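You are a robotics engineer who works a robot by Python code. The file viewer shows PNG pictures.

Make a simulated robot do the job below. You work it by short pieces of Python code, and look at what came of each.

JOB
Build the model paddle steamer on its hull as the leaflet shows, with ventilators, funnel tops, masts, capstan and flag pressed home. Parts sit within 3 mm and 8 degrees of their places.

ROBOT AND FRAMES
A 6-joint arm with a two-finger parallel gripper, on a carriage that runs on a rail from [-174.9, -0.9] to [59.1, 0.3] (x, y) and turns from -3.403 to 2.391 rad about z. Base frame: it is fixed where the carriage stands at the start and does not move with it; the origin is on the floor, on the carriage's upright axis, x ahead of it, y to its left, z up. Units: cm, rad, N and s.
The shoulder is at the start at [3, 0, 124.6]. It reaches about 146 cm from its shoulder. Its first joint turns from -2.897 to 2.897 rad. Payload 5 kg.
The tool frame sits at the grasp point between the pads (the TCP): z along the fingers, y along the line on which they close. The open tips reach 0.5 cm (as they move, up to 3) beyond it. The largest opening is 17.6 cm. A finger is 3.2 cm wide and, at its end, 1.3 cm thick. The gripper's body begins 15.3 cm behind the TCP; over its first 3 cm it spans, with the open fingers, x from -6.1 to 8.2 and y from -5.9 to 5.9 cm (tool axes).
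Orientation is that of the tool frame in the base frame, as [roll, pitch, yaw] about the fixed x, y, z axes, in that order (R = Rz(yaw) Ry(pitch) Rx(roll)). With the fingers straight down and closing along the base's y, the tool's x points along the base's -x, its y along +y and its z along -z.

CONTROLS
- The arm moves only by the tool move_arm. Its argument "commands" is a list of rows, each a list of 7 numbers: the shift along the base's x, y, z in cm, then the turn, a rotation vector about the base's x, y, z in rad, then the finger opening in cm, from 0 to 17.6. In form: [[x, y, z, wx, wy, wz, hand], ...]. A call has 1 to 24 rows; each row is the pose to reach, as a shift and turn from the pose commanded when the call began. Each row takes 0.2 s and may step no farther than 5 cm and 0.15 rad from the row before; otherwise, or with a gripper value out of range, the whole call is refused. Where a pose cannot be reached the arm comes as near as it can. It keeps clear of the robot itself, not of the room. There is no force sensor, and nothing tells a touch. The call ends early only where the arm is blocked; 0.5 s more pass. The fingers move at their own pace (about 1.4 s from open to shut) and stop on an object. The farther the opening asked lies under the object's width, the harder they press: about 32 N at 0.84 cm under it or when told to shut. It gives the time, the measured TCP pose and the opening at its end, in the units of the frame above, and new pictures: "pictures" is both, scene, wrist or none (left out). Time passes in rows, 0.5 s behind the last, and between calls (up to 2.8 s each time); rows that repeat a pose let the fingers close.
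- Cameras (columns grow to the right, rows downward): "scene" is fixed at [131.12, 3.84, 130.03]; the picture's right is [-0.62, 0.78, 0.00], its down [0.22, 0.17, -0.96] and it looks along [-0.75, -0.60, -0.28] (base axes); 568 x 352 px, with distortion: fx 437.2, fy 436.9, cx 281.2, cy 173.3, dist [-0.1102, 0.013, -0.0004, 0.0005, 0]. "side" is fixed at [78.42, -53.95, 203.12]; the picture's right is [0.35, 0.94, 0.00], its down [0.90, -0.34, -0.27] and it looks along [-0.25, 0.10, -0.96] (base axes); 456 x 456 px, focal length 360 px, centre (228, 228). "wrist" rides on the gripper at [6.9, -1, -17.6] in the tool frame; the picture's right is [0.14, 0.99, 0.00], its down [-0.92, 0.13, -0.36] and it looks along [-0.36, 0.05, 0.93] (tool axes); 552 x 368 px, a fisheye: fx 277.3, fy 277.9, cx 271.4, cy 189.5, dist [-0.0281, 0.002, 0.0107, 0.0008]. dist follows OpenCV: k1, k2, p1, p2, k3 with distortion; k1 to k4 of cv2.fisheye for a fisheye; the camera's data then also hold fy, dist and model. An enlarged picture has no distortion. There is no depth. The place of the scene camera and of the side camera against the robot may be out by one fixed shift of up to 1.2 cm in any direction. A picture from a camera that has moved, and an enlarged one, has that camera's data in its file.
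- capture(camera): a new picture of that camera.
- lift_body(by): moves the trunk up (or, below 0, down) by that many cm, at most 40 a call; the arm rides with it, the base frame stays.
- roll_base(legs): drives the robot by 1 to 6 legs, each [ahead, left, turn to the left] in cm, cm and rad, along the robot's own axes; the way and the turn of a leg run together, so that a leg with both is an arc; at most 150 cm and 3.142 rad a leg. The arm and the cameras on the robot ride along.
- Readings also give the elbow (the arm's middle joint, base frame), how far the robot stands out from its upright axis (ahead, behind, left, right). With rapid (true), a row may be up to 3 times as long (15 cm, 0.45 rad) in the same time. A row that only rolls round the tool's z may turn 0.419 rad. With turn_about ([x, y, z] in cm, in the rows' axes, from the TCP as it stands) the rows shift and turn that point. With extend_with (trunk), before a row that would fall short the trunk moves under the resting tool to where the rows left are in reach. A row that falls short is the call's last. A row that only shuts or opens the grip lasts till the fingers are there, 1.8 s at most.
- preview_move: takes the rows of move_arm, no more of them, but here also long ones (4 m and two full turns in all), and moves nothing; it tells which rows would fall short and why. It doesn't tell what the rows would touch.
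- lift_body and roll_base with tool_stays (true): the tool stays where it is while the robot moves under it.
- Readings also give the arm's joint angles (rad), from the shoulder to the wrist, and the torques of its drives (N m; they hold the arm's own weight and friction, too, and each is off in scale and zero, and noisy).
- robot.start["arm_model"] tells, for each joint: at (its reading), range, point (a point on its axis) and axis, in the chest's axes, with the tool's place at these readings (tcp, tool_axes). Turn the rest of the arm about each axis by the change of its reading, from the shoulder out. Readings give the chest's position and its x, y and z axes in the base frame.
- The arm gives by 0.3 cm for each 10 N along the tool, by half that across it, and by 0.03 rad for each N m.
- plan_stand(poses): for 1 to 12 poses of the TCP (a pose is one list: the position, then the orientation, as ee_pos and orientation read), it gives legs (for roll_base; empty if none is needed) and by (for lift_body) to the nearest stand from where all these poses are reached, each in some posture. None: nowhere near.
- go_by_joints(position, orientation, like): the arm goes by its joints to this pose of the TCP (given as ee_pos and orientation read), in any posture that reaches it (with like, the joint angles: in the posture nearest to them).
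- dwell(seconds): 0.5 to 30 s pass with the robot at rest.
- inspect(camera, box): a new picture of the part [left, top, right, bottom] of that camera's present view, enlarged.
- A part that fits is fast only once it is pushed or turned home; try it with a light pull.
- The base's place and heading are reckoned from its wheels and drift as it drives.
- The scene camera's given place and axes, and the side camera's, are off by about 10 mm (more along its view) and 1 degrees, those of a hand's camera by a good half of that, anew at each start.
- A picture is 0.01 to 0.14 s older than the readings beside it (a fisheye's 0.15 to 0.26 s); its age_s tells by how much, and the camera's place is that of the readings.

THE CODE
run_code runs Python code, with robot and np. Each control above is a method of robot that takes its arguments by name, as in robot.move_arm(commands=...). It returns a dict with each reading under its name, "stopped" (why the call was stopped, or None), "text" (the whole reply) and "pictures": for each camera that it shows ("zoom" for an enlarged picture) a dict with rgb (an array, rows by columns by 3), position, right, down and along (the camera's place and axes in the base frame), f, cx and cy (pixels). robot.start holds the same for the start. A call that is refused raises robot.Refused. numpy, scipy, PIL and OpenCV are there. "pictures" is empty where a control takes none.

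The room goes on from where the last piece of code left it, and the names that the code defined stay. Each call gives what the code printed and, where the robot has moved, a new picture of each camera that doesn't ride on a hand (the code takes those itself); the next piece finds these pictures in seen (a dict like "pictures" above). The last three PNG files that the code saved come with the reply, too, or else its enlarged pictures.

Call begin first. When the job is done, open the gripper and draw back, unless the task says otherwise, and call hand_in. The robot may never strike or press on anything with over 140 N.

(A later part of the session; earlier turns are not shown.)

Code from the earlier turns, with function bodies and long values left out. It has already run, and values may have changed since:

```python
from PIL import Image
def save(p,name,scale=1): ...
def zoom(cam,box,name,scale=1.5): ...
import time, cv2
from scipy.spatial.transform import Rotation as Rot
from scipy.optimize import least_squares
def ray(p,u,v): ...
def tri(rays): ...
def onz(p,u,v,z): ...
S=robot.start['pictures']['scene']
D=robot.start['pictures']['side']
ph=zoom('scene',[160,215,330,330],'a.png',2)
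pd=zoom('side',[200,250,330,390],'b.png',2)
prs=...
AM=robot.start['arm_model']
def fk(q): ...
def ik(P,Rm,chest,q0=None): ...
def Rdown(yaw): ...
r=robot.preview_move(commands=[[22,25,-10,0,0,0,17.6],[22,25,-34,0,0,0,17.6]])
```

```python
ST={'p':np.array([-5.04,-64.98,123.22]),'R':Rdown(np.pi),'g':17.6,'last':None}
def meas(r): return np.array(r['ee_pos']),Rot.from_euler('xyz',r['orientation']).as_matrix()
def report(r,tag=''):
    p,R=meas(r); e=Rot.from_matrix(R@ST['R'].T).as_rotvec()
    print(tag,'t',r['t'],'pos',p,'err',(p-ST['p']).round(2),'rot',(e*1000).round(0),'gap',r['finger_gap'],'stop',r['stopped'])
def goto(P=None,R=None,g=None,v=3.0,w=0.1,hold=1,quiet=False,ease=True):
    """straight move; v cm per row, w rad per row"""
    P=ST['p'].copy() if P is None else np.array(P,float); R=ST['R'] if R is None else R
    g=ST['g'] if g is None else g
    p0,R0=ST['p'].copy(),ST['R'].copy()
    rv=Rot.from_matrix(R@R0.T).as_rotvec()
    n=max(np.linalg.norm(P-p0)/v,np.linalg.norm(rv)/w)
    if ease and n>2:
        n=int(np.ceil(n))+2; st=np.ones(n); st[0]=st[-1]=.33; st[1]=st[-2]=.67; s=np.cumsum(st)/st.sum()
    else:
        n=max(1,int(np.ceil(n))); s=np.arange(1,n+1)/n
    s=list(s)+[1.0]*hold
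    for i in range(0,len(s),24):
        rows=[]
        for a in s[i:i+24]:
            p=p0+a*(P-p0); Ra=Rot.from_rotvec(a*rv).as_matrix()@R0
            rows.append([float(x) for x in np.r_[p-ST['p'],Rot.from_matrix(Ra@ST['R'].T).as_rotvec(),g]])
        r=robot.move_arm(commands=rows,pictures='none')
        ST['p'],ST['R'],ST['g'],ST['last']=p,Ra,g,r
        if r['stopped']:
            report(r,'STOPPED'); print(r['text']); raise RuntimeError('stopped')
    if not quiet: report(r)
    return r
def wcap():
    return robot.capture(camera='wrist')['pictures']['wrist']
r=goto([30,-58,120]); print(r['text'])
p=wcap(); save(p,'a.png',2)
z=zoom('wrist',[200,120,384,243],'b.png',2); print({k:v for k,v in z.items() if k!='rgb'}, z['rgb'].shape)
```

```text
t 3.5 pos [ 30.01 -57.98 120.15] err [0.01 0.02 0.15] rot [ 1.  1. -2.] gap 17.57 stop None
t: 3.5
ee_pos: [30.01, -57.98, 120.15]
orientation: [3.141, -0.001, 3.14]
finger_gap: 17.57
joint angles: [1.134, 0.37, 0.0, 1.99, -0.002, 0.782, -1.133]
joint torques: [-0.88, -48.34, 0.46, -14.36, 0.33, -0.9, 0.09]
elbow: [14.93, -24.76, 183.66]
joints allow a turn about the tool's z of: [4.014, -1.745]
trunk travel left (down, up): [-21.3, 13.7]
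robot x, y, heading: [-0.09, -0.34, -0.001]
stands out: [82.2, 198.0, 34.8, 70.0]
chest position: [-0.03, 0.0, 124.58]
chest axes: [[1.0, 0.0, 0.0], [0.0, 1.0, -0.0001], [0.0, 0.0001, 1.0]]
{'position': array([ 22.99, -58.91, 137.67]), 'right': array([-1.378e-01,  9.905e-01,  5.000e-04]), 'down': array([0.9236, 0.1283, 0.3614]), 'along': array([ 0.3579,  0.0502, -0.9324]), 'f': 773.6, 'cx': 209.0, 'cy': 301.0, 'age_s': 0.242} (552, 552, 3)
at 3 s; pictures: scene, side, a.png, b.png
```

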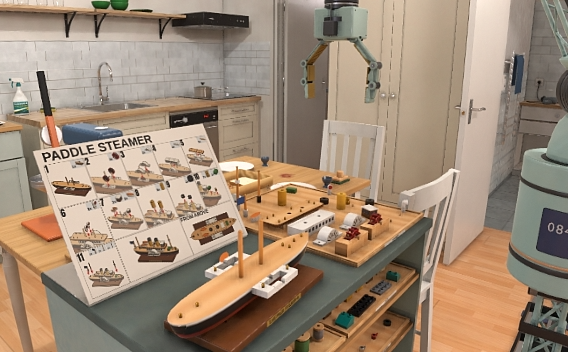

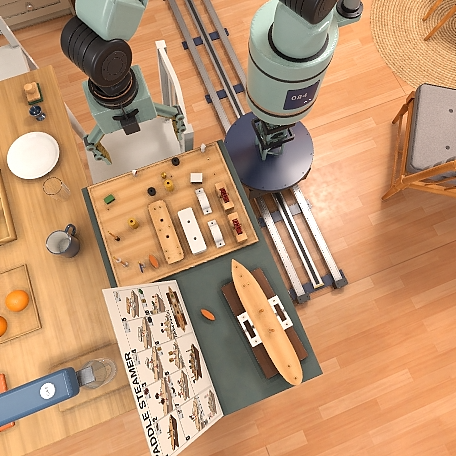

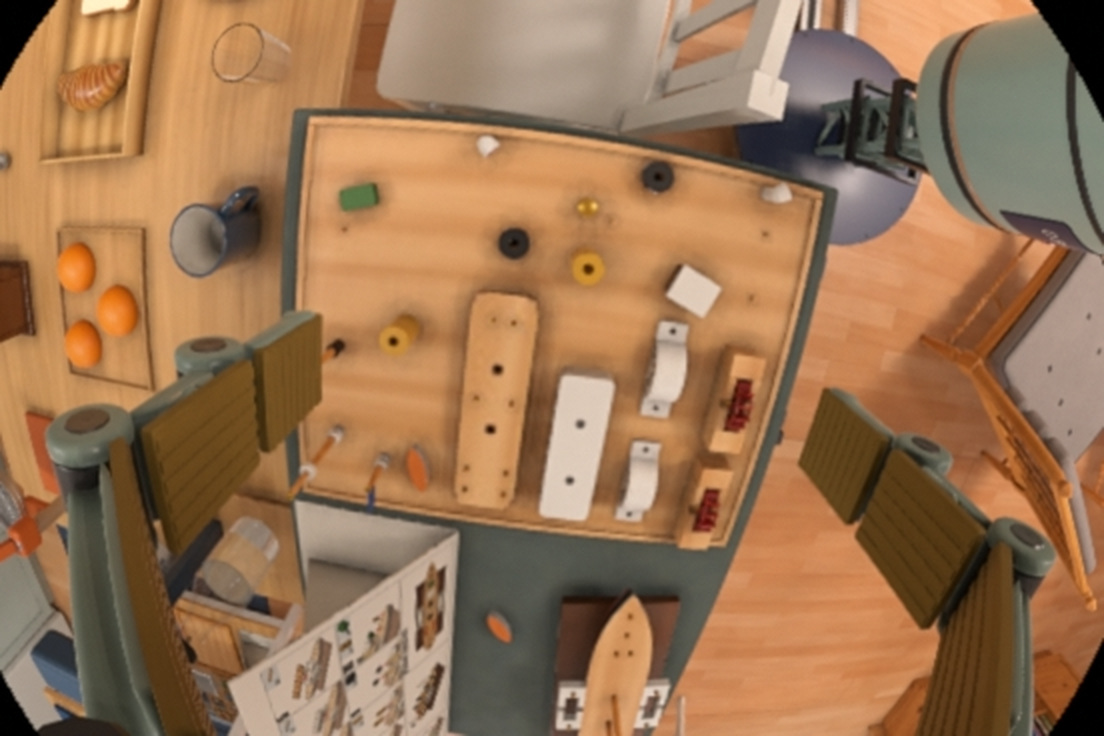

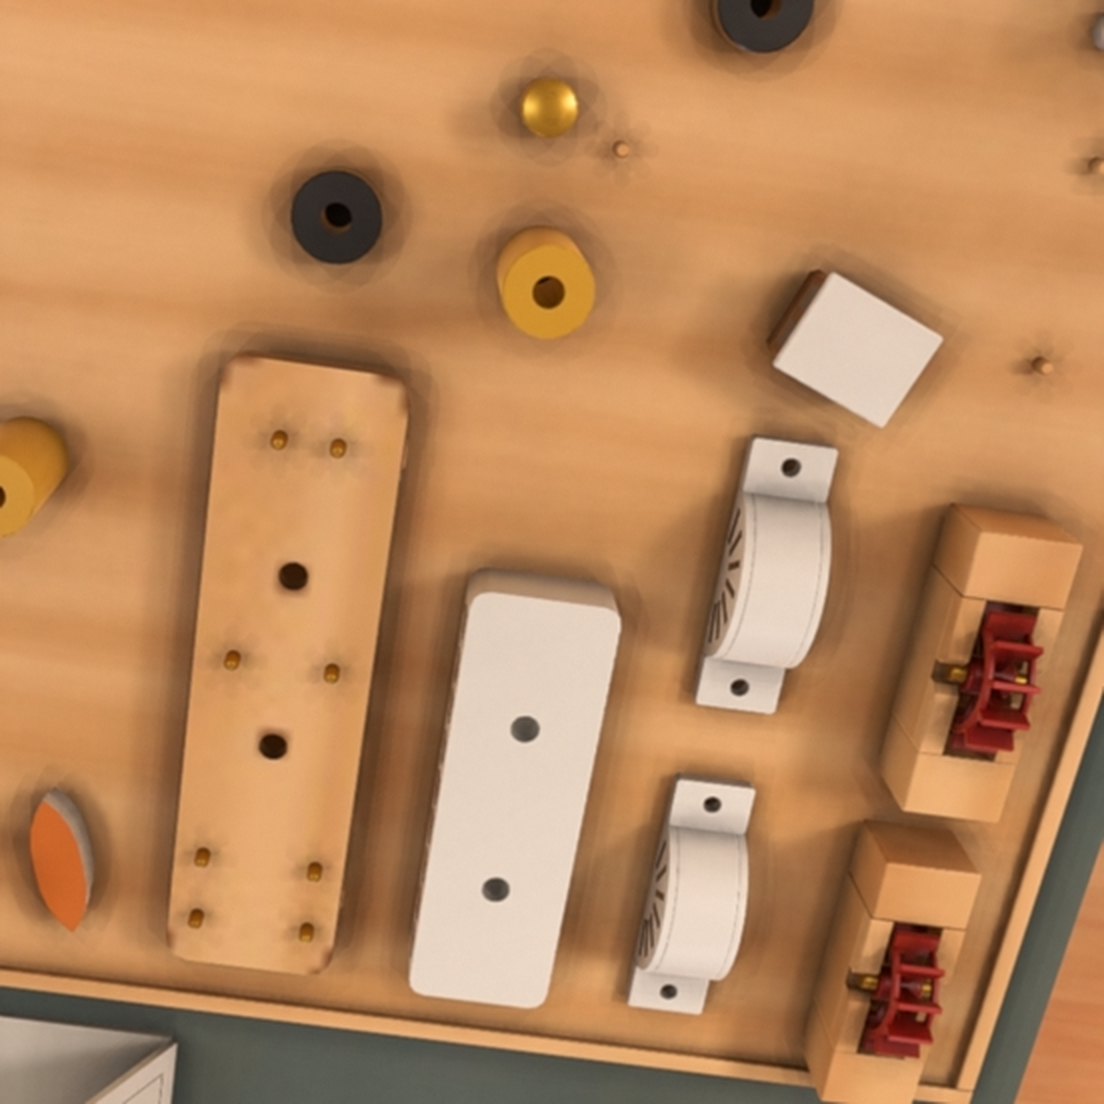

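```python
from PIL import ImageDraw
HE={'t':np.zeros(3),'r':np.zeros(3),'k':1.0}   # correction in camera frame
def campose(p,raw=False):
    C=np.array(p['position'],float); A=np.array([p['right'],p['down'],p['along']],float).T
    U,_,Vt=np.linalg.svd(A); A=U@Vt
    if raw or p.get('cam','wrist')!='wrist': return C,A
    return C+A@HE['t'], A@Rot.from_rotvec(HE['r']).as_matrix()
def proj(p,X):
    C,A=campose(p); Y=(np.asarray(X,float)-C)@A
    x=Y[...,0]/Y[...,2]; y=Y[...,1]/Y[...,2]
    if p.get('model')=='fisheye':
        rr=np.hypot(x,y)+1e-12; th=np.arctan(rr); k=p['dist']
        td=th*(1+k[0]*th**2+k[1]*th**4+k[2]*th**6+k[3]*th**8); x=x*td/rr; y=y*td/rr
    elif p.get('model')=='radial':
        k=p['dist']; r2=x*x+y*y; s=1+k[0]*r2+k[1]*r2*r2+k[4]*r2**3
        x,y=x*s+2*k[2]*x*y+k[3]*(r2+2*x*x), y*s+k[2]*(r2+2*y*y)+2*k[3]*x*y
    return np.stack([p['f']*x+p['cx'],p.get('fy',p['f'])*y+p['cy']],-1)
def cray(p,u,v):
    C,A=campose(p); q=dict(p); q['position']=C; q['right'],q['down'],q['along']=A.T
    return ray(q,u,v)
def conz(p,u,v,z):
    o,d=cray(p,u,v); return o+d*(z-o[2])/d[2]
def look(X,full=None,half=46,cam='wrist'):
    if full is None:
        full=robot.capture(camera=cam)['pictures'][cam]; full['cam']=cam
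    cam=full.get('cam','wrist')
    u,v=proj(full,X); H,W=full['rgb'].shape[:2]
    if not(0<u<W and 0<v<H): return None
    hv=half if cam!='scene' else half*352/568
    u=min(max(u,half),W-half); v=min(max(v,hv),H-hv)
    p=robot.inspect(camera=cam,box=[int(round(u-half)),int(round(v-hv)),int(round(u+half)),int(round(v+hv))])['pictures']['zoom']
    p['cam']=cam; p['cmd']=(ST['p'].copy(),ST['R'].copy()); return p
PIXOFF=0.0
def ortho(p,c,half,res=0.01):
    """top view on plane z=c[2]; image right=+y, down=+x"""
    hx,hy=(half,half) if np.isscalar(half) else half
    xs=np.arange(-round(hx/res),round(hx/res)+1)*res; ys=np.arange(-round(hy/res),round(hy/res)+1)*res
    X=np.stack(np.broadcast_arrays(c[0]+xs[:,None],c[1]+ys[None,:],np.full((1,1),c[2])),-1)
    uv=(proj(p,X)-PIXOFF).astype('float32')
    return cv2.remap(np.asarray(p['rgb']).astype('uint8'),uv[...,0],uv[...,1],cv2.INTER_CUBIC),xs+c[0],ys+c[1]
def findhole(p,c,rad,search=1.0,res=0.01):
    im,xs,ys=ortho(p,c,search+rad*1.8,res); g=im.astype('float32').mean(2)
    n=int(rad*1.5/res); yy,xx=np.mgrid[-n:n+1,-n:n+1]*res; rr=np.hypot(xx,yy)
    a=(rr<rad).astype('float32'); b=((rr>=rad)&(rr<rad*1.5)).astype('float32'); K=b/b.sum()-a/a.sum()
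    s=cv2.matchTemplate(g,K,cv2.TM_CCORR); i,j=np.unravel_index(s.argmax(),s.shape); ci,cj=i+n,j+n
    from scipy.ndimage import map_coordinates, gaussian_filter
    gs=gaussian_filter(g,1.5); an=np.linspace(0,2*np.pi,72,endpoint=False); rs=np.arange(rad*.65/res,rad*1.4/res,.25)
    pr=map_coordinates(gs,[ci+np.cos(an)[:,None]*rs,cj+np.sin(an)[:,None]*rs],order=3); d=np.gradient(pr,axis=1); re=rs[d.argmax(1)]
    P=np.c_[ci+np.cos(an)*re,cj+np.sin(an)*re]
    f=least_squares(lambda x:np.hypot(*(P-x[:2]).T)-x[2],[ci,cj,rad/res],loss='soft_l1',f_scale=.5)
    X=np.array([xs[0]+f.x[0]*res,ys[0]+f.x[1]*res,c[2]])
    return X,f.x[2]*res,np.median(abs(f.fun))*res,s.max(),im
z['cam']='wrist'
feat={'s1':((524,729),88),'s2':((495,889),88),'d1':((293,576),87),'d2':((272,746),87),'b1':((790,467),85.5),'b2':((739,686),85.5),'b3':((712,804),85.5),'b4':((668,991),85.5),'f1':((548,292),90)}
full=wcap()
ims=[]
for k,(uv,zz) in feat.items():
    X=conz(z,uv[0]/2,uv[1]/2,zz); p=look(X,full)
    Xh,r_,e,s,im=findhole(p,X,0.35 if k[0]=='b' else .5); print(k,Xh.round(2),round(r_,3),round(e,4),round(s)); ims.append(cv2.resize(im,(300,300)))
Image.fromarray(np.vstack([np.hstack(ims[i:i+3]) for i in (0,3,6)])).save('a.png')
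print(p['f'],p['cx'],p['cy'],p['rgb'].shape)
```

```text
s1 [ 46.31 -51.82  88.  ] 0.513 0.0026 112
s2 [ 52.96 -51.84  88.  ] 0.514 0.0029 121
d1 [ 42.08 -60.64  87.  ] 0.521 0.0045 102
d2 [ 48.75 -60.66  87.  ] 0.518 0.0041 102
b1 [ 36.21 -43.91  85.5 ] 0.339 0.0036 145
b2 [ 44.71 -43.91  85.5 ] 0.34 0.003 132
b3 [ 49.64 -43.91  85.5 ] 0.34 0.0036 148
b4 [ 58.2  -43.88  85.5 ] 0.343 0.0042 142
f1 [ 30.64 -53.81  90.  ] 0.502 0.0011 85
1541.0 139.1 599.3 (552, 552, 3)
at 3 s; pictures: a.png
```

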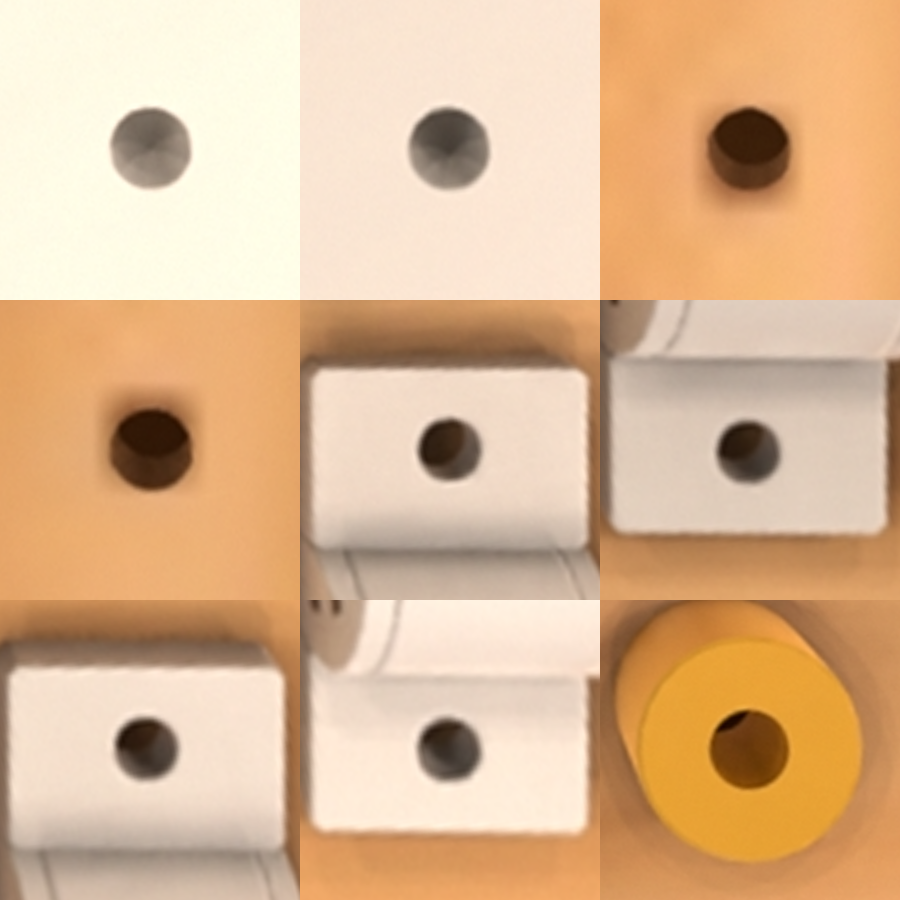

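```python
F={'s1':[46.31,-51.82,88],'s2':[52.96,-51.84,88],'d1':[42.08,-60.64,87],'d2':[48.75,-60.66,87],'b1':[36.21,-43.91,85.5],'b2':[44.71,-43.91,85.5],'b3':[49.64,-43.91,85.5],'b4':[58.2,-43.88,85.5],'f1':[30.64,-53.81,90]}
F={k:np.array(v,float) for k,v in F.items()}
OBS=[]; VIEWS=[]
def observe(keys=None,search=1.0):
    full=wcap(); vi=len(VIEWS); VIEWS.append({'cmd':(ST['p'].copy(),ST['R'].copy()),'r':{k:v for k,v in ST['last'].items() if k!='pictures'},'cam':campose(full,True)})
    out=[]
    for k in (keys or F):
        p=look(F[k],full)
        if p is None: continue
        Xh,r_,e,s,im=findhole(p,F[k],0.34 if k[0]=='b' else .51,search)
        if e<0.012 and s>40:
            u,v=proj(p,Xh); OBS.append((vi,k,(u-p['cx'])/p['f'],(v-p['cy'])/p['f'])); out.append(k)
    print(vi,out)
def refit_pts():
    for k in F:
        rs=[]
        for vi,kk,x,y in OBS:
            if kk==k:
                C,A=VIEWS[vi]['cam']; C=C+A@HE['t']; A=A@Rot.from_rotvec(HE['r']).as_matrix(); d=A@np.array([x,y,1]); rs.append((C,d/np.linalg.norm(d)))
        if len(rs)>1: F[k],e=tri(rs); print(k,F[k].round(2),max(e))
observe()
goto([40,-55,112]); observe()
t0=time.time(); goto([48,-48,110]); observe(); print(time.time()-t0)
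refit_pts()
```

```text
0 ['s1', 's2', 'd1', 'd2', 'b1', 'b2', 'b3', 'b4', 'f1']
 t 5.2 pos [ 40.06 -54.94 112.04] err [0.06 0.06 0.04] rot [-3.  7.  1.] gap 17.57 stop None
1 ['s1', 's2', 'd1', 'd2', 'b1', 'b2', 'b3', 'b4', 'f1']
 t 7.0 pos [ 47.87 -48.04 109.99] err [-0.13 -0.04 -0.01] rot [-1.  2. -1.] gap 17.57 stop None
2 []
21.45696997642517
s1 [ 44.15 -52.55  92.65] 0.065
s2 [ 49.89 -52.6   93.12] 0.036
d1 [ 40.4  -60.53  91.51] 0.041
d2 [ 46.31 -60.5   91.81] 0.015
b1 [ 35.03 -45.38  90.19] 0.122
b2 [ 42.57 -45.49  90.64] 0.104
b3 [ 46.78 -45.63  91.11] 0.102
b4 [ 53.65 -45.92  92.25] 0.09
f1 [ 30.05 -54.29  93.78] 0.084
at 7 s; pictures: scene, side, 094_zoom.png, 095_zoom.png, 096_zoom.png
```

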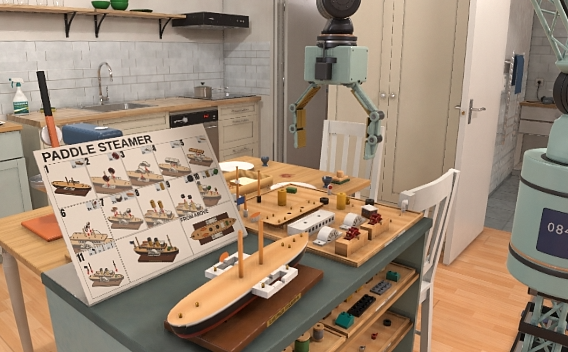

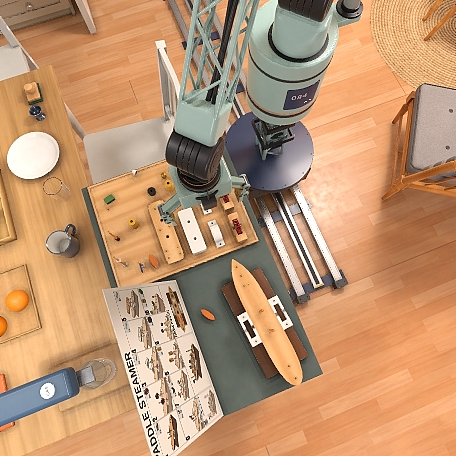

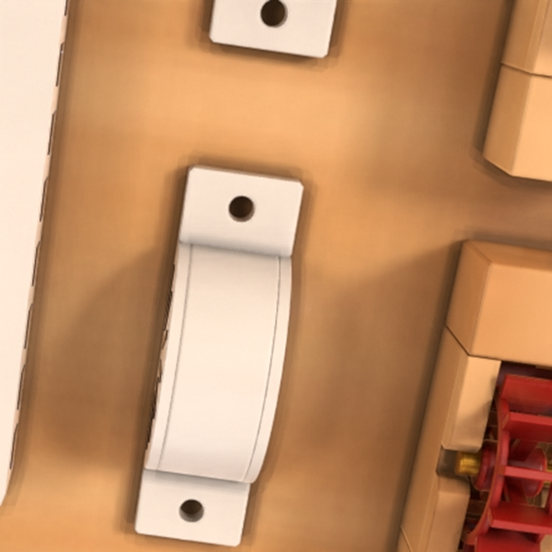

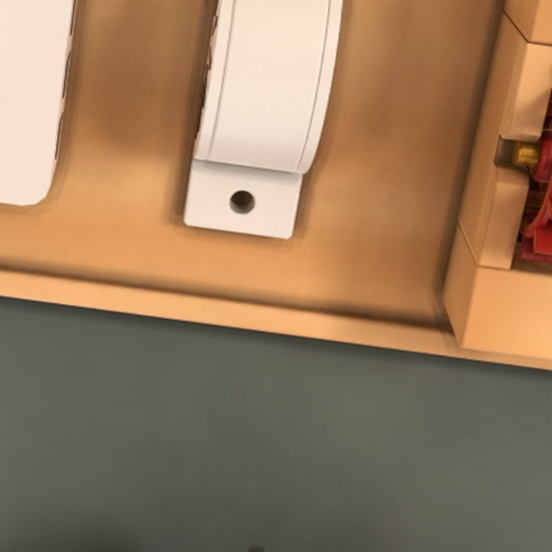

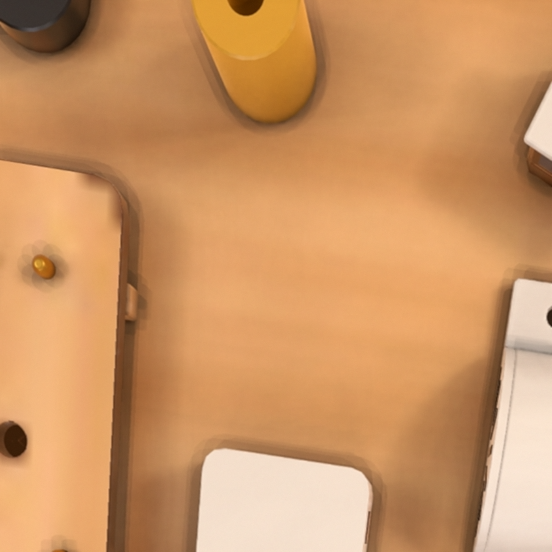

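```python
observe(search=1.5); refit_pts()
goto([40,-55,114],Rdown(np.pi+1.2)); observe(search=1.5)
goto([42,-52,114],Rdown(np.pi-1.3)); observe(search=1.5)
refit_pts()
save(wcap(),'a.png')
```

```text
3 ['s1', 's2', 'd1', 'd2', 'b1', 'b2', 'b3', 'b4']
s1 [ 44.05 -52.54  92.85] 0.11
s2 [ 49.91 -52.55  93.  ] 0.102
d1 [ 40.23 -60.46  91.94] 0.11
d2 [ 46.14 -60.44  92.09] 0.117
b1 [ 34.88 -45.57  90.93] 0.173
b2 [ 42.38 -45.61  91.14] 0.145
b3 [ 46.68 -45.64  91.27] 0.14
b4 [ 54.04 -45.69  91.57] 0.136
f1 [ 30.05 -54.29  93.78] 0.084
 t 10.5 pos [ 39.99 -54.97 114.13] err [-0.01  0.03  0.13] rot [-3.  1. -0.] gap 17.57 stop None
4 ['s1', 's2', 'd1', 'd2', 'b1', 'b2', 'b3', 'b4', 'f1']
 t 16.7 pos [ 42.   -52.03 114.15] err [ 0.   -0.03  0.15] rot [-6.  2. -4.] gap 17.57 stop None
5 ['s1', 's2', 'd1', 'd2', 'b1', 'b2', 'b3', 'b4', 'f1']
s1 [ 43.89 -53.    93.41] 1.552
s2 [ 49.62 -53.03  93.69] 1.525
d1 [ 40.06 -60.8   92.52] 1.588
d2 [ 45.89 -60.79  92.73] 1.545
b1 [ 34.88 -46.06  91.34] 1.624
b2 [ 42.27 -46.17  91.77] 1.607
b3 [ 46.47 -46.24  92.03] 1.608
b4 [ 53.58 -46.38  92.57] 1.595
f1 [ 29.99 -54.83  95.21] 1.492
at 17 s; pictures: scene, side, a.png
```

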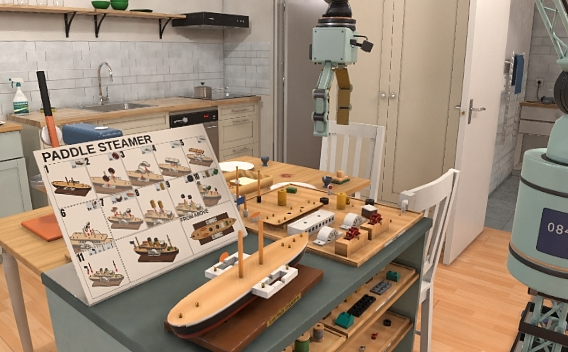

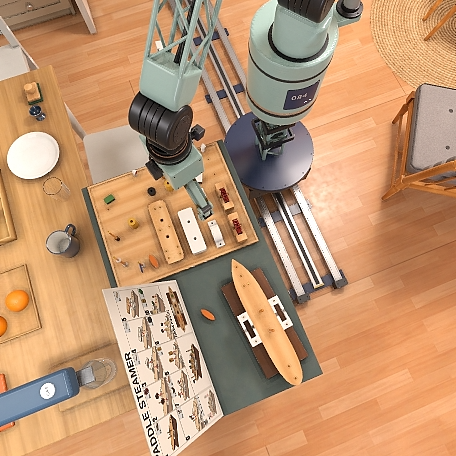

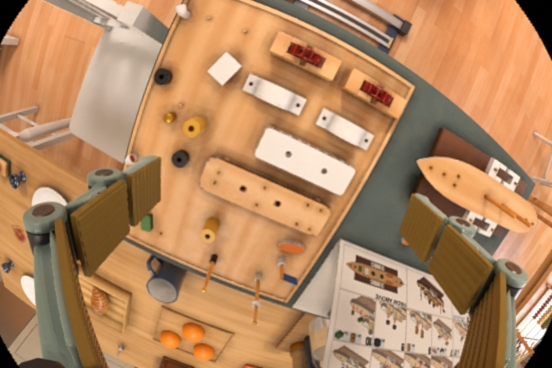

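```python
def nominal_he():
    ts=[];Rs=[]
    for V in VIEWS:
        p,R=meas(V['r']); C,A=V['cam']; ts.append(R.T@(C-p)); Rs.append(R.T@A)
    return np.mean(ts,0),Rot.from_matrix(np.array(Rs)).mean().as_matrix(),np.std(ts,0)
T0,A0,sd=nominal_he(); print(T0,sd); print(A0)
def bundle(src='meas',sp=0.05,sr=0.002,usef=False,verbose=True):
    keys=sorted({o[1] for o in OBS}); vs=sorted({o[0] for o in OBS})
    vi=np.array([vs.index(o[0]) for o in OBS]); ki=np.array([keys.index(o[1]) for o in OBS]); xy=np.array([o[2:] for o in OBS])
    Ps=[];Rs=[]
    for v in vs:
        if src=='meas': C,A=VIEWS[v]['cam']; R=A@A0.T; p=C-R@T0
        else: p,R=VIEWS[v]['cmd']
        Ps.append(p);Rs.append(R)
    Ps=np.array(Ps);Rs=np.array(Rs); nk=len(keys)
    def un(x): return x[:3],x[3:6],x[6],x[7:7+3*nk].reshape(-1,3),x[7+3*nk:].reshape(-1,6)
    def f(x):
        t,r,k,X,dv=un(x); R=Rot.from_rotvec(dv[:,3:]).as_matrix()@Rs; P=Ps+dv[:,:3]
        A=R@A0; C=P+R@T0+A@t; A=A@Rot.from_rotvec(r).as_matrix()
        Y=np.einsum('ni,nij->nj',X[ki]-C[vi],A[vi])
        return np.r_[((Y[:,:2]/Y[:,2:]*(1+k)-xy)/0.0003).ravel(),(dv[:,:3]/sp).ravel(),(dv[:,3:]/sr).ravel(),t/0.6,r/0.012,k/(0.02 if usef else 1e-6)]
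    x0=np.r_[HE['t'],HE['r'],0,np.array([F[k] for k in keys]).ravel(),np.zeros(6*len(vs))]
    s=least_squares(f,x0,x_scale='jac'); t,r,k,X,dv=un(s.x); cov=np.linalg.inv(s.jac.T@s.jac); sg=np.sqrt(np.diag(cov))
    n=2*len(OBS)
    print(src,'cost',round(s.cost,1),'img rms',(s.fun[:n].std()*.0003).round(5),'t',t.round(3),'±',sg[:3].round(3),'r',(r*1000).round(1),'±',(sg[3:6]*1000).round(1),'k',round(k,4),'dv rms',np.sqrt((dv**2).mean(0)).round(4))
    if verbose:
        for kk,x in zip(keys,X): print('  ',kk,x.round(2))
    return t,r,k,dict(zip(keys,X)),dict(zip(vs,dv))
t,r,k,X,dv=bundle('meas'); bundle('cmd',verbose=False); bundle('meas',usef=True,verbose=False)
for v in dv: print(v,dv[v][:3].round(2),(dv[v][3:]*1000).round(1))
```

```text
[  6.9957048   -0.94697369 -17.52712848] [0.07677118 0.04120062 0.07267175]
[[ 1.38785489e-01 -9.22848005e-01 -3.59291175e-01]
 [ 9.90322428e-01  1.29430676e-01  5.00917994e-02]
 [ 2.76182614e-04 -3.62766124e-01  9.31880176e-01]]
meas cost 104.3 img rms 0.00017 t [-1.008 -0.189  0.071] ± [0.079 0.23  0.559] r [  4.   -9.7 -15.6] ± [1.9 2.2 4.1] k 0.0 dv rms [0.0852 0.0464 0.0973 0.0016 0.0016 0.0103]
   b1 [ 34.7  -47.06  89.97]
   b2 [ 42.36 -47.02  90.02]
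   b3 [ 46.79 -47.01  90.04]
   b4 [ 54.41 -46.99  90.15]
   d1 [ 40.19 -62.14  91.31]
   d2 [ 46.23 -62.11  91.36]
   f1 [ 29.78 -55.94  93.9 ]
   s1 [ 44.09 -54.07  91.9 ]
   s2 [ 50.12 -54.04  91.93]
cmd cost 73.1 img rms 0.00016 t [-0.947 -0.155  0.08 ] ± [0.079 0.23  0.559] r [  3.7  -8.1 -17.8] ± [1.9 2.3 4.1] k 0.0 dv rms [0.0781 0.0259 0.05   0.0014 0.0024 0.0084]
meas cost 101.2 img rms 0.00017 t [-1.029 -0.308 -0.005] ± [0.08  0.235 0.559] r [  2.6  -9.  -15.9] ± [2.  2.3 4.1] k 0.0103 dv rms [0.0771 0.046  0.0935 0.0016 0.0012 0.0102]
0 [ 0.01 -0.03 -0.09] [-2.2  2.5 -4.6]
1 [-0.16 -0.07  0.18] [ 1.5  1.6 -6.6]
3 [ 0.07  0.01 -0.02] [-1.3 -1.6 -6.4]
4 [ 0.01  0.07 -0.07] [ 1.9 -0.3 -2.3]
5 [ 0.06  0.01 -0.  ] [-0.2 -1.3 20.4]
at 17 s; pictures: none, as the robot has not moved
```

```python
HE['t'],HE['r']=t,r; F.update(X)
def dwell(s=1.0):
    r=robot.dwell(seconds=s); ST['last']=r; return r
ks=['s1','s2','d1','b1','b4','f1']
report(dwell(2)); observe(ks)
goto(None,Rdown(np.pi-1.5)); goto(None,Rdown(np.pi-1.3)); report(dwell(1)); observe(ks)
goto(None,Rdown(np.pi-1.1)); goto(None,Rdown(np.pi-1.3)); report(dwell(1)); observe(ks)
for src in ['meas','cmd']:
    t,r,k,X,dv=bundle(src,sr=np.array([.002,.002,.01]),verbose=False)
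    for v in dv: print(v,dv[v][:3].round(2),(dv[v][3:]*1000).round(1),VIEWS[v]['r']['joint angles'])
save(wcap(),'a.png')
```

```text
t 18.7 pos [ 41.99 -52.04 114.15] err [-0.01 -0.04  0.15] rot [-6.  1. -2.] gap 17.57 stop None
6 ['s1', 's2', 'd1', 'b1', 'b4', 'f1']
 t 19.5 pos [ 41.99 -52.04 114.16] err [-0.01 -0.04  0.16] rot [-6.  1.  1.] gap 17.57 stop None
 t 20.3 pos [ 41.96 -52.   114.15] err [-0.04  0.    0.15] rot [-5.  2. -4.] gap 17.57 stop None
 t 21.3 pos [ 41.96 -52.   114.13] err [-0.04  0.    0.13] rot [-5.  2. -4.] gap 17.57 stop None
7 ['s1', 's2', 'd1', 'b1', 'b4', 'f1']
 t 22.8 pos [ 41.96 -52.   114.16] err [-0.04  0.    0.16] rot [-5. -1. -5.] gap 17.57 stop None
 t 24.2 pos [ 41.99 -52.   113.97] err [-0.01  0.   -0.03] rot [-2.  1.  4.] gap 17.57 stop None
 t 25.2 pos [ 41.98 -51.98 113.98] err [-0.02  0.02 -0.02] rot [-4.  2. -4.] gap 17.57 stop None
8 ['s1', 's2', 'd1', 'b1', 'b4', 'f1']
meas cost 39.6 img rms 0.00012 t [-1.076 -0.191  0.093] ± [0.076 0.227 0.558] r [  5.4  -8.2 -11.6] ± [1.6 2.3 4.8] k 0.0 dv rms [0.0653 0.0389 0.0776 0.0015 0.0014 0.0093]
0 [ 0.02 -0.04 -0.07] [-2.9  2.9 -2.4] [1.134, 0.37, 0.0, 1.99, -0.002, 0.782, -1.133]
1 [-0.16 -0.06  0.2 ] [ 0.8  1.9 -4.2] [0.976, 0.485, 0.0, 2.007, -0.007, 0.651, -0.969]
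3 [ 0.08  0.   -0.01] [-1.1 -1.6 -3.5] [0.819, 0.504, 0.0, 2.032, -0.003, 0.607, -0.815]
4 [ 0.    0.07 -0.03] [ 2.8 -0.4  0.1] [0.979, 0.459, 0.0, 1.993, -0.003, 0.688, -2.176]
5 [ 0.02 -0.02  0.01] [-0.4 -1.2 25.2] [0.925, 0.445, 0.0, 2.023, -0.007, 0.67, 0.384]
6 [ 0.01  0.02 -0.02] [ 0.2 -0.3 -2.3] [0.925, 0.445, 0.0, 2.023, -0.005, 0.67, 0.38]
7 [ 0.02  0.01 -0.04] [ 0.3 -0.4 -2.2] [0.925, 0.445, 0.0, 2.025, -0.005, 0.668, 0.382]
8 [ 0.01  0.01 -0.04] [ 0.2 -0.5 -2.7] [0.925, 0.447, 0.0, 2.023, -0.005, 0.668, 0.382]
cmd cost 32.2 img rms 0.00012 t [-0.987 -0.163  0.12 ] ± [0.076 0.226 0.558] r [  4.5  -6.5 -12.8] ± [1.6 2.4 4.8] k 0.0 dv rms [0.065  0.0269 0.0464 0.0012 0.0023 0.0083]
0 [ 0.01 -0.03 -0.07] [-0.7  2.4 -0.9] [1.134, 0.37, 0.0, 1.99, -0.002, 0.782, -1.133]
1 [-0.16 -0.01  0.05] [ 1.1  4.7 -1.8] [0.976, 0.485, 0.0, 2.007, -0.007, 0.651, -0.969]
3 [ 0.04  0.   -0.04] [-0.7 -0.7 -0.7] [0.819, 0.504, 0.0, 2.032, -0.003, 0.607, -0.815]
4 [0.05 0.06 0.07] [ 2.4 -3.2  1.4] [0.979, 0.459, 0.0, 1.993, -0.003, 0.688, -2.176]
5 [-0.02 -0.03  0.02] [-1.5 -0.5 22.2] [0.925, 0.445, 0.0, 2.023, -0.007, 0.67, 0.384]
6 [ 0.03 -0.01  0.02] [-0.6 -1.1 -2.3] [0.925, 0.445, 0.0, 2.023, -0.005, 0.67, 0.38]
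7 [ 0.02  0.01 -0.01] [ 0.1 -0.6 -4.3] [0.925, 0.445, 0.0, 2.025, -0.005, 0.668, 0.382]
8 [ 0.03 -0.   -0.05] [-0.2 -0.9 -5. ] [0.925, 0.447, 0.0, 2.023, -0.005, 0.668, 0.382]
at 25 s; pictures: scene, side, a.png
```

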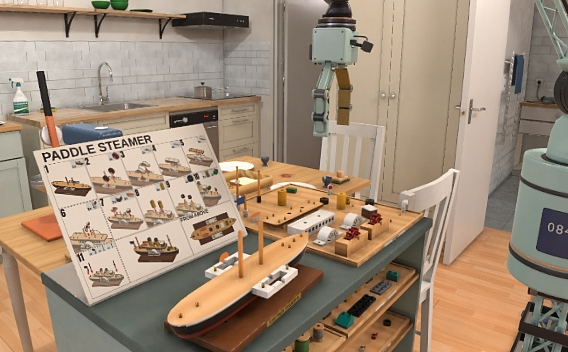

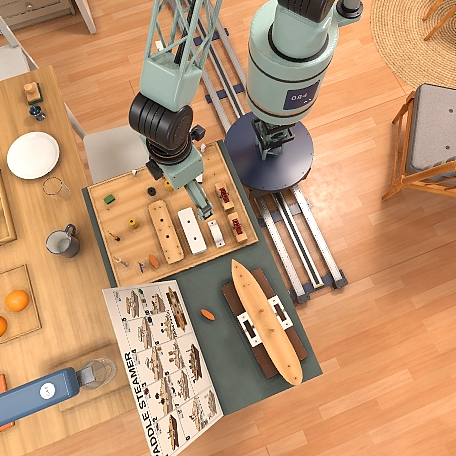

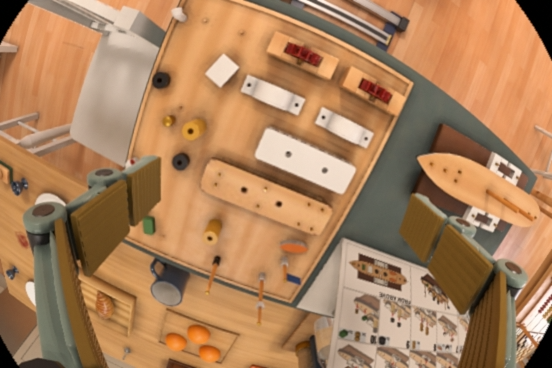

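```python
OBS[:]=[o for o in OBS if o[0]>=6]
HE['t'],HE['r']=t,r; F.update(X)
def Rt(yaw,ax=0,ay=0): return Rot.from_rotvec([ax,ay,0]).as_matrix()@Rdown(yaw)
pi=np.pi
for P,R in [([44,-52,114],Rt(pi-2.2)),([44,-52,114],Rt(pi-3.0)),([42,-50,116],Rt(pi-1.6,0.35,0)),([42,-56,116],Rt(pi-0.6,-0.3,0)),([36,-54,113],Rt(pi,0,-0.35)),([46,-54,113],Rt(pi,0,0.4)),([44,-54,110],Rt(pi))]:
    goto(P,R,quiet=True); report(dwell(1)); observe()
save(wcap(),'a.png')
```

```text
t 29.0 pos [ 43.98 -51.92 113.99] err [-0.02  0.08 -0.01] rot [ 5. -0.  0.] gap 17.57 stop None
9 ['s1', 's2', 'd1', 'd2', 'b1', 'b2', 'b3', 'b4', 'f1']
 t 32.4 pos [ 44.01 -51.95 113.99] err [ 0.01  0.05 -0.01] rot [ 2. -3. -1.] gap 17.57 stop None
10 ['s1', 's2', 'd1', 'd2', 'b1', 'b2', 'b3', 'b4', 'f1']
 t 37.4 pos [ 41.99 -50.07 116.06] err [-0.01 -0.07  0.06] rot [-3.  1. -1.] gap 17.57 stop None
11 ['s1', 's2', 'd1', 'd2', 'b1', 'b2', 'b3', 'b4', 'f1']
 t 41.6 pos [ 41.94 -56.05 116.08] err [-0.06 -0.05  0.08] rot [-3. -1. -1.] gap 17.57 stop None
12 ['s1', 's2', 'd1', 'd2', 'b1', 'b2', 'b3', 'b4', 'f1']
 t 45.1 pos [ 35.87 -53.95 113.02] err [-0.13  0.05  0.02] rot [-2. -1. -1.] gap 17.57 stop None
13 ['s1', 's2', 'd1', 'd2', 'b1', 'b2', 'b3', 'b4', 'f1']
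 t 48.4 pos [ 45.91 -53.97 113.03] err [-0.09  0.03  0.03] rot [ 1. -4. -4.] gap 17.57 stop None
14 ['s1', 's2', 'd1', 'd2', 'b1', 'b2', 'b3', 'b4', 'f1']
 t 51.1 pos [ 43.94 -53.98 110.02] err [-0.06  0.02  0.02] rot [-6.  4.  0.] gap 17.57 stop None
15 ['s1', 's2', 'd1', 'd2', 'b1', 'b2', 'b3', 'b4', 'f1']
at 51 s; pictures: scene, side, a.png
```

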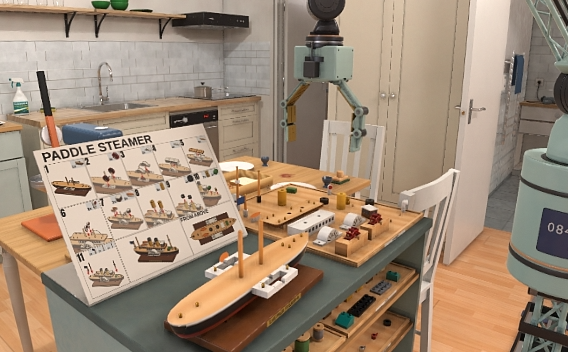

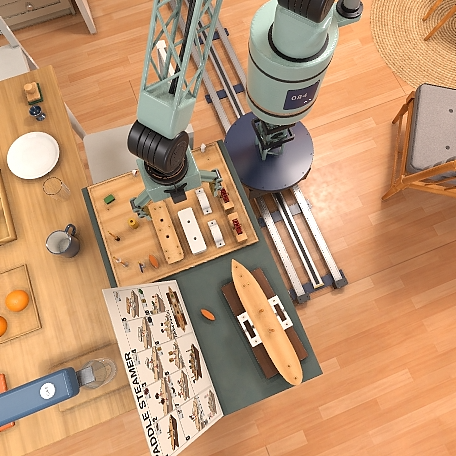

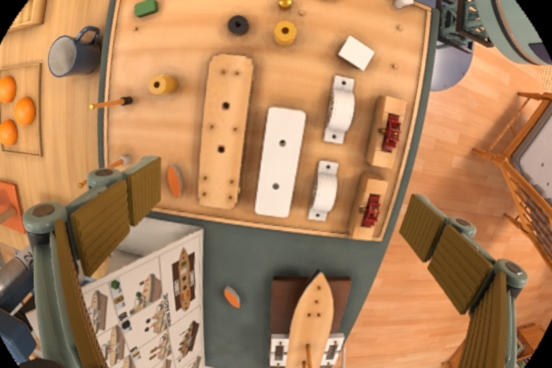

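```python
for P,R in [([34,-50,122],Rt(pi)),([50,-48,112],Rt(pi+0.2)),([38,-60,114],Rt(pi+0.7)),([44,-54,114],Rt(pi+1.4)),([44,-54,116],Rt(pi+0.8,0.3,0.2)),([44,-52,108],Rt(pi))]:
    goto(P,R,quiet=True); report(dwell(1)); observe()
for src in ['cmd','meas']:
    t,r,k,X,dv=bundle(src,sr=np.array([.002,.002,.002]),verbose=True)
    for v in dv: print(v,dv[v][:3].round(2),(dv[v][3:]*1000).round(1))
bundle('meas',usef=True,verbose=False)
save(wcap(),'a.png')
```

```text
t 54.2 pos [ 34.07 -50.03 121.89] err [ 0.07 -0.03 -0.11] rot [ 1. -2.  2.] gap 17.57 stop None
16 ['s1', 's2', 'd1', 'd2', 'b1', 'b2', 'b3', 'b4', 'f1']
 t 57.5 pos [ 50.08 -48.13 112.09] err [ 0.08 -0.13  0.09] rot [-3.  1.  3.] gap 17.57 stop None
17 ['s1', 's2', 'd1', 'd2', 'b1', 'b2', 'b3', 'b4']
 t 60.6 pos [ 38.05 -60.08 113.96] err [ 0.05 -0.08 -0.04] rot [-1. -5.  1.] gap 17.57 stop None
18 ['s1', 's2', 'd1', 'd2', 'b1', 'b2', 'b3', 'b4', 'f1']
 t 63.9 pos [ 44.03 -53.89 113.95] err [ 0.03  0.11 -0.05] rot [-1.  2. -0.] gap 17.57 stop None
19 ['s1', 's2', 'd1', 'd2', 'b1', 'b2', 'b3', 'b4', 'f1']
 t 67.3 pos [ 43.9  -53.94 116.15] err [-0.1   0.06  0.15] rot [2. 1. 3.] gap 17.57 stop None
20 ['s1', 's2', 'd1', 'd2', 'b1', 'b2', 'b3', 'b4', 'f1']
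 t 70.9 pos [ 44.03 -52.02 107.91] err [ 0.03 -0.02 -0.09] rot [3. 0. 5.] gap 17.57 stop None
21 ['s1', 's2', 'd1', 'd2', 'b1', 'b2', 'b3', 'b4', 'f1']
cmd cost 51.8 img rms 0.00012 t [-1.062 -0.382  0.822] ± [0.038 0.044 0.094] r [  3.7  -7.8 -10.7] ± [0.9 1.2 2.3] k 0.0 dv rms [0.0367 0.0281 0.0305 0.0014 0.0014 0.0021]
   b1 [ 34.68 -47.02  89.48]
   b2 [ 42.3  -46.97  89.47]
   b3 [ 46.7  -46.95  89.48]
   b4 [ 54.31 -46.9   89.47]
   d1 [ 40.18 -62.01  90.68]
   d2 [ 46.19 -61.97  90.68]
   f1 [ 29.84 -55.87  93.39]
   s1 [ 44.04 -53.97  91.29]
   s2 [ 50.05 -53.94  91.27]
6 [ 0.03 -0.04  0.01] [-1.7 -0.4 -0.6]
7 [ 0.01 -0.02 -0.02] [-1.1  0.  -2.5]
8 [ 0.02 -0.03 -0.06] [-1.4 -0.3 -3.2]
9 [0.01 0.07 0.02] [ 2.9 -1.   0.4]
10 [ 0.04  0.03 -0.  ] [ 1.5 -1.3 -0.4]
11 [-0.03  0.    0.01] [ 0.3  0.8 -1.1]
12 [-0.01 -0.02 -0.01] [-1.1 -0.3 -0.5]
13 [-0.07 -0.01 -0.  ] [-0.2  0.5  0. ]
14 [-0.01  0.02 -0.04] [ 0.8 -0.8 -3.6]
15 [-0.03 -0.02  0.03] [-2.6  1.8  0.4]
16 [ 0.04  0.01 -0.02] [ 0.6 -1.3  0.9]
17 [ 0.04 -0.03  0.02] [-1.2  0.6  1.9]
18 [ 0.05 -0.01  0.06] [ 0.2 -3.4  0.3]
19 [-0.02  0.02 -0.  ] [0.  2.1 0.5]
20 [-0.08  0.01  0.05] [1.7 2.  2.3]
21 [-0.    0.03 -0.03] [1.9 0.7 5.4]
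meas cost 51.3 img rms 0.00012 t [-0.998 -0.442  0.89 ] ± [0.038 0.044 0.094] r [ 4.4 -8.9 -7.8] ± [0.9 1.2 2.3] k 0.0 dv rms [0.042  0.0431 0.0476 0.0012 0.0014 0.0007]
   b1 [ 34.68 -47.06  89.56]
   b2 [ 42.28 -47.04  89.56]
   b3 [ 46.67 -47.03  89.56]
   b4 [ 54.27 -47.01  89.57]
   d1 [ 40.11 -62.03  90.79]
   d2 [ 46.1  -62.01  90.79]
   f1 [ 29.81 -55.86  93.48]
   s1 [ 43.99 -54.03  91.39]
   s2 [ 49.99 -54.02  91.38]
6 [-0.05  0.03 -0.  ] [1.  2.  0.2]
7 [-0.05  0.02 -0.02] [1.1 1.8 0.4]
8 [-0.05  0.02 -0.02] [ 1.   1.7 -0.1]
9 [ 0.07 -0.05  0.03] [-1.6 -1.9  0.5]
10 [-0.02 -0.01  0.03] [-1.   1.4  0.1]
11 [ 0.04  0.02 -0.09] [ 0.9 -1.2  0.6]
12 [ 0.06  0.03 -0.  ] [-1.  -1.7  0.2]
13 [-0.04 -0.13  0.1 ] [-2.2 -0.9  0.4]
14 [-0.05 -0.02 -0.07] [ 0.7  1.3 -0.9]
15 [0.01 0.07 0.06] [ 1.8 -1.6 -0.8]
16 [0.04 0.01 0.03] [ 0.7 -2.  -0.3]
17 [0.01 0.03 0.03] [ 0.2  0.2 -1.9]
18 [-0.    0.   -0.06] [-1.9  0.7 -0.6]
19 [ 0.05 -0.02 -0.02] [-0.8 -0.6  0.8]
20 [-0.02  0.01  0.04] [ 1.2 -0.3 -0.4]
21 [ 0.02 -0.01 -0.01] [-0.4 -0.1  0.6]
meas cost 49.8 img rms 0.00012 t [-0.998 -0.462  0.837] ± [0.038 0.046 0.099] r [ 4.  -8.9 -7.6] ± [0.9 1.2 2.3] k 0.0026 dv rms [0.041  0.0429 0.0452 0.0012 0.0014 0.0007]
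at 71 s; pictures: scene, side, a.png
```

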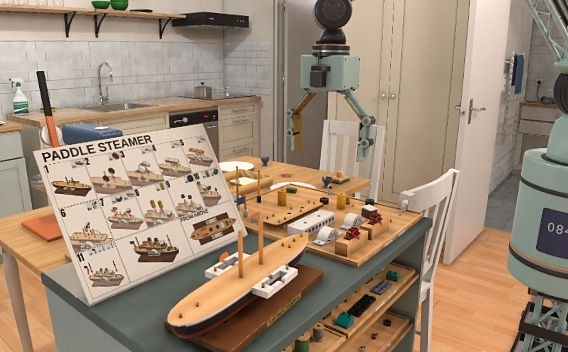

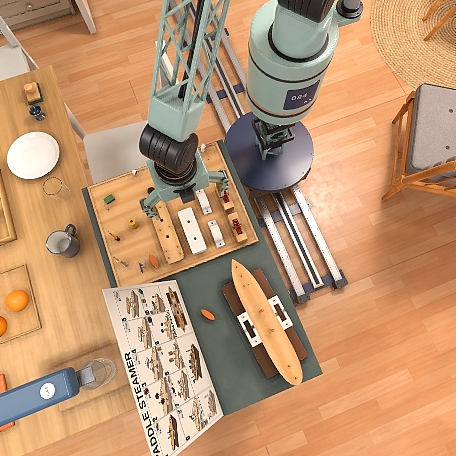

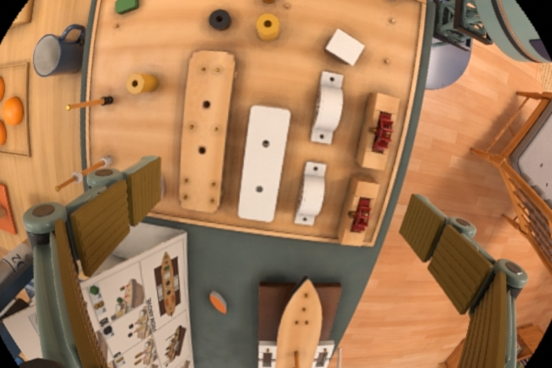

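```python
ts=[];Rs=[]
for V in VIEWS[6:]:
    p,R=meas(V['r']); C,A=V['cam']; ts.append(R.T@(C-p)); Rs.append(R.T@A)
print(np.array(ts).round(2)); T0=np.mean(ts,0); A0=Rot.from_matrix(np.array(Rs)).mean().as_matrix(); print(T0)
print((Rot.from_matrix(np.array(Rs)@A0.T).as_rotvec()*1000).round(1))
def blend(cmd,m,a=0.5,ay=0.9):
    p=cmd[0]+a*(m[0]-cmd[0]); rv=Rot.from_matrix(m[1]@cmd[1].T).as_rotvec()*np.array([a,a,ay]); return p,Rot.from_rotvec(rv).as_matrix()@cmd[1]
for V in VIEWS: V.setdefault('cmd0',V['cmd'])
for a in [0.25,0.4,0.5,0.6,0.75]:
    for V in VIEWS:
        C,A=V['cam']; R=A@A0.T; V['cmd']=blend(V['cmd0'],(C-R@T0,R),a)
    print(a); t,r,k,X,dv=bundle('cmd',sp=0.03,sr=0.001,verbose=False)
```

```text
[[  6.84  -0.89 -17.51]
 [  6.85  -0.91 -17.51]
 [  6.82  -0.89 -17.62]
 [  6.9   -1.11 -17.63]
 [  6.95  -0.9  -17.6 ]
 [  6.97  -1.08 -17.67]
 [  6.98  -1.1  -17.53]
 [  6.92  -0.89 -17.48]
 [  6.91  -0.9  -17.67]
 [  6.92  -1.1  -17.6 ]
 [  7.08  -0.9  -17.63]
 [  6.95  -1.05 -17.52]
 [  6.95  -0.89 -17.82]
 [  7.02  -0.84 -17.71]
 [  6.97  -1.03 -17.54]
 [  7.02  -0.93 -17.72]]
[  6.94122667  -0.96308752 -17.61101913]
[[-1.   0.6  0. ]
 [-1.7 -0.2  0.1]
 [-0.6 -1.1  0.4]
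 [-1.3 -1.7  0.4]
 [ 0.6 -0.9  0.2]
 [-0.5  0.7  0.6]
 [-1.1  1.8 -0.6]
 [-0.7  0.2 -0.4]
 [ 2.9 -0.   0.3]
 [ 1.1  0.3 -0.7]
 [ 2.4 -0.1  0.3]
 [-1.9  0.6 -1. ]
 [-0.8 -1.4 -0.4]
 [-0.2  0.3 -0. ]
 [ 1.   1.   1.1]
 [ 1.6 -0.  -0.3]]
0.25
cmd cost 56.4 img rms 0.00013 t [-1.01  -0.476  0.905] ± [0.029 0.034 0.059] r [  3.5  -8.8 -10. ] ± [0.7 0.8 1.4] k 0.0 dv rms [0.0297 0.0218 0.0234 0.0007 0.0008 0.0006]
0.4
cmd cost 51.2 img rms 0.00013 t [-1.008 -0.47   0.912] ± [0.029 0.034 0.059] r [ 3.8 -8.8 -9.6] ± [0.7 0.8 1.4] k 0.0 dv rms [0.0274 0.0183 0.0243 0.0006 0.0007 0.0006]
0.5
cmd cost 51.6 img rms 0.00013 t [-1.007 -0.467  0.917] ± [0.029 0.034 0.059] r [ 3.9 -8.8 -9.3] ± [0.7 0.8 1.4] k 0.0 dv rms [0.0276 0.0188 0.0259 0.0005 0.0007 0.0006]
0.6
cmd cost 55.3 img rms 0.00013 t [-1.006 -0.463  0.922] ± [0.029 0.034 0.059] r [ 4.  -8.8 -9. ] ± [0.7 0.8 1.4] k 0.0 dv rms [0.029  0.0216 0.028  0.0005 0.0007 0.0006]
0.75
cmd cost 66.8 img rms 0.00013 t [-1.004 -0.458  0.928] ± [0.029 0.034 0.059] r [ 4.3 -8.8 -8.5] ± [0.7 0.8 1.4] k 0.0 dv rms [0.0332 0.0285 0.0321 0.0007 0.0008 0.0006]
at 71 s; pictures: none, as the robot has not moved
```

```python
def blend3(cmd,ee,cam,w,wr,wy):
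    p=cmd[0]+w[0]*(ee[0]-cmd[0])+w[1]*(cam[0]-cmd[0])
    r1=Rot.from_matrix(ee[1]@cmd[1].T).as_rotvec(); r2=Rot.from_matrix(cam[1]@cmd[1].T).as_rotvec()
    rv=r1*np.array([wr[0],wr[0],wy[0]])+r2*np.array([wr[1],wr[1],wy[1]])
    return p,Rot.from_rotvec(rv).as_matrix()@cmd[1]
for w,wr,wy in [((0,.5),(0,.5),(0,.9)),((.5,0),(.5,0),(.9,0)),((1,0),(1,0),(1,0)),((.33,.33),(.33,.33),(.45,.45)),((.5,.2),(.5,.2),(.6,.35)),((.7,.1),(.7,.1),(.8,.2)),((.5,.2),(.3,.3),(.5,.5))]:
    for V in VIEWS:
        C,A=V['cam']; R=A@A0.T; V['cmd']=blend3(V['cmd0'],meas(V['r']),(C-R@T0,R),w,wr,wy)
    print(w,wr,wy); t,r,k,X,dv=bundle('cmd',sp=0.03,sr=0.001,verbose=False)
```

```text
(0, 0.5) (0, 0.5) (0, 0.9)
cmd cost 51.6 img rms 0.00013 t [-1.007 -0.467  0.917] ± [0.029 0.034 0.059] r [ 3.9 -8.8 -9.3] ± [0.7 0.8 1.4] k 0.0 dv rms [0.0276 0.0188 0.0259 0.0005 0.0007 0.0006]
(0.5, 0) (0.5, 0) (0.9, 0)
cmd cost 48.7 img rms 0.00013 t [-1.005 -0.49   0.884] ± [0.029 0.034 0.059] r [ 3.2 -8.5 -9.6] ± [0.7 0.8 1.4] k 0.0 dv rms [0.0189 0.0201 0.0293 0.0006 0.0006 0.0005]
(1, 0) (1, 0) (1, 0)
cmd cost 85.8 img rms 0.00014 t [-0.986 -0.493  0.872] ± [0.029 0.034 0.059] r [ 3.2 -8.5 -8.4] ± [0.7 0.8 1.4] k 0.0 dv rms [0.0247 0.0346 0.0514 0.001  0.0006 0.0005]
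(0.33, 0.33) (0.33, 0.33) (0.45, 0.45)
cmd cost 41.0 img rms 0.00012 t [-1.003 -0.475  0.902] ± [0.029 0.034 0.059] r [ 3.7 -8.7 -9. ] ± [0.7 0.8 1.4] k 0.0 dv rms [0.0145 0.0175 0.0252 0.0004 0.0004 0.0005]
(0.5, 0.2) (0.5, 0.2) (0.6, 0.35)
cmd cost 43.4 img rms 0.00012 t [-0.998 -0.482  0.893] ± [0.029 0.034 0.059] r [ 3.5 -8.7 -9. ] ± [0.7 0.8 1.4] k 0.0 dv rms [0.0114 0.0191 0.0293 0.0005 0.0004 0.0005]
(0.7, 0.1) (0.7, 0.1) (0.8, 0.2)
cmd cost 54.3 img rms 0.00013 t [-0.992 -0.488  0.884] ± [0.029 0.034 0.059] r [ 3.3 -8.7 -8.8] ± [0.7 0.8 1.4] k 0.0 dv rms [0.0141 0.0242 0.0372 0.0007 0.0004 0.0005]
(0.5, 0.2) (0.3, 0.3) (0.5, 0.5)
cmd cost 44.1 img rms 0.00013 t [-0.994 -0.485  0.893] ± [0.029 0.034 0.059] r [ 3.4 -8.8 -9.2] ± [0.7 0.8 1.4] k 0.0 dv rms [0.0115 0.0191 0.029  0.0005 0.0004 0.0005]
at 71 s; pictures: none, as the robot has not moved
```

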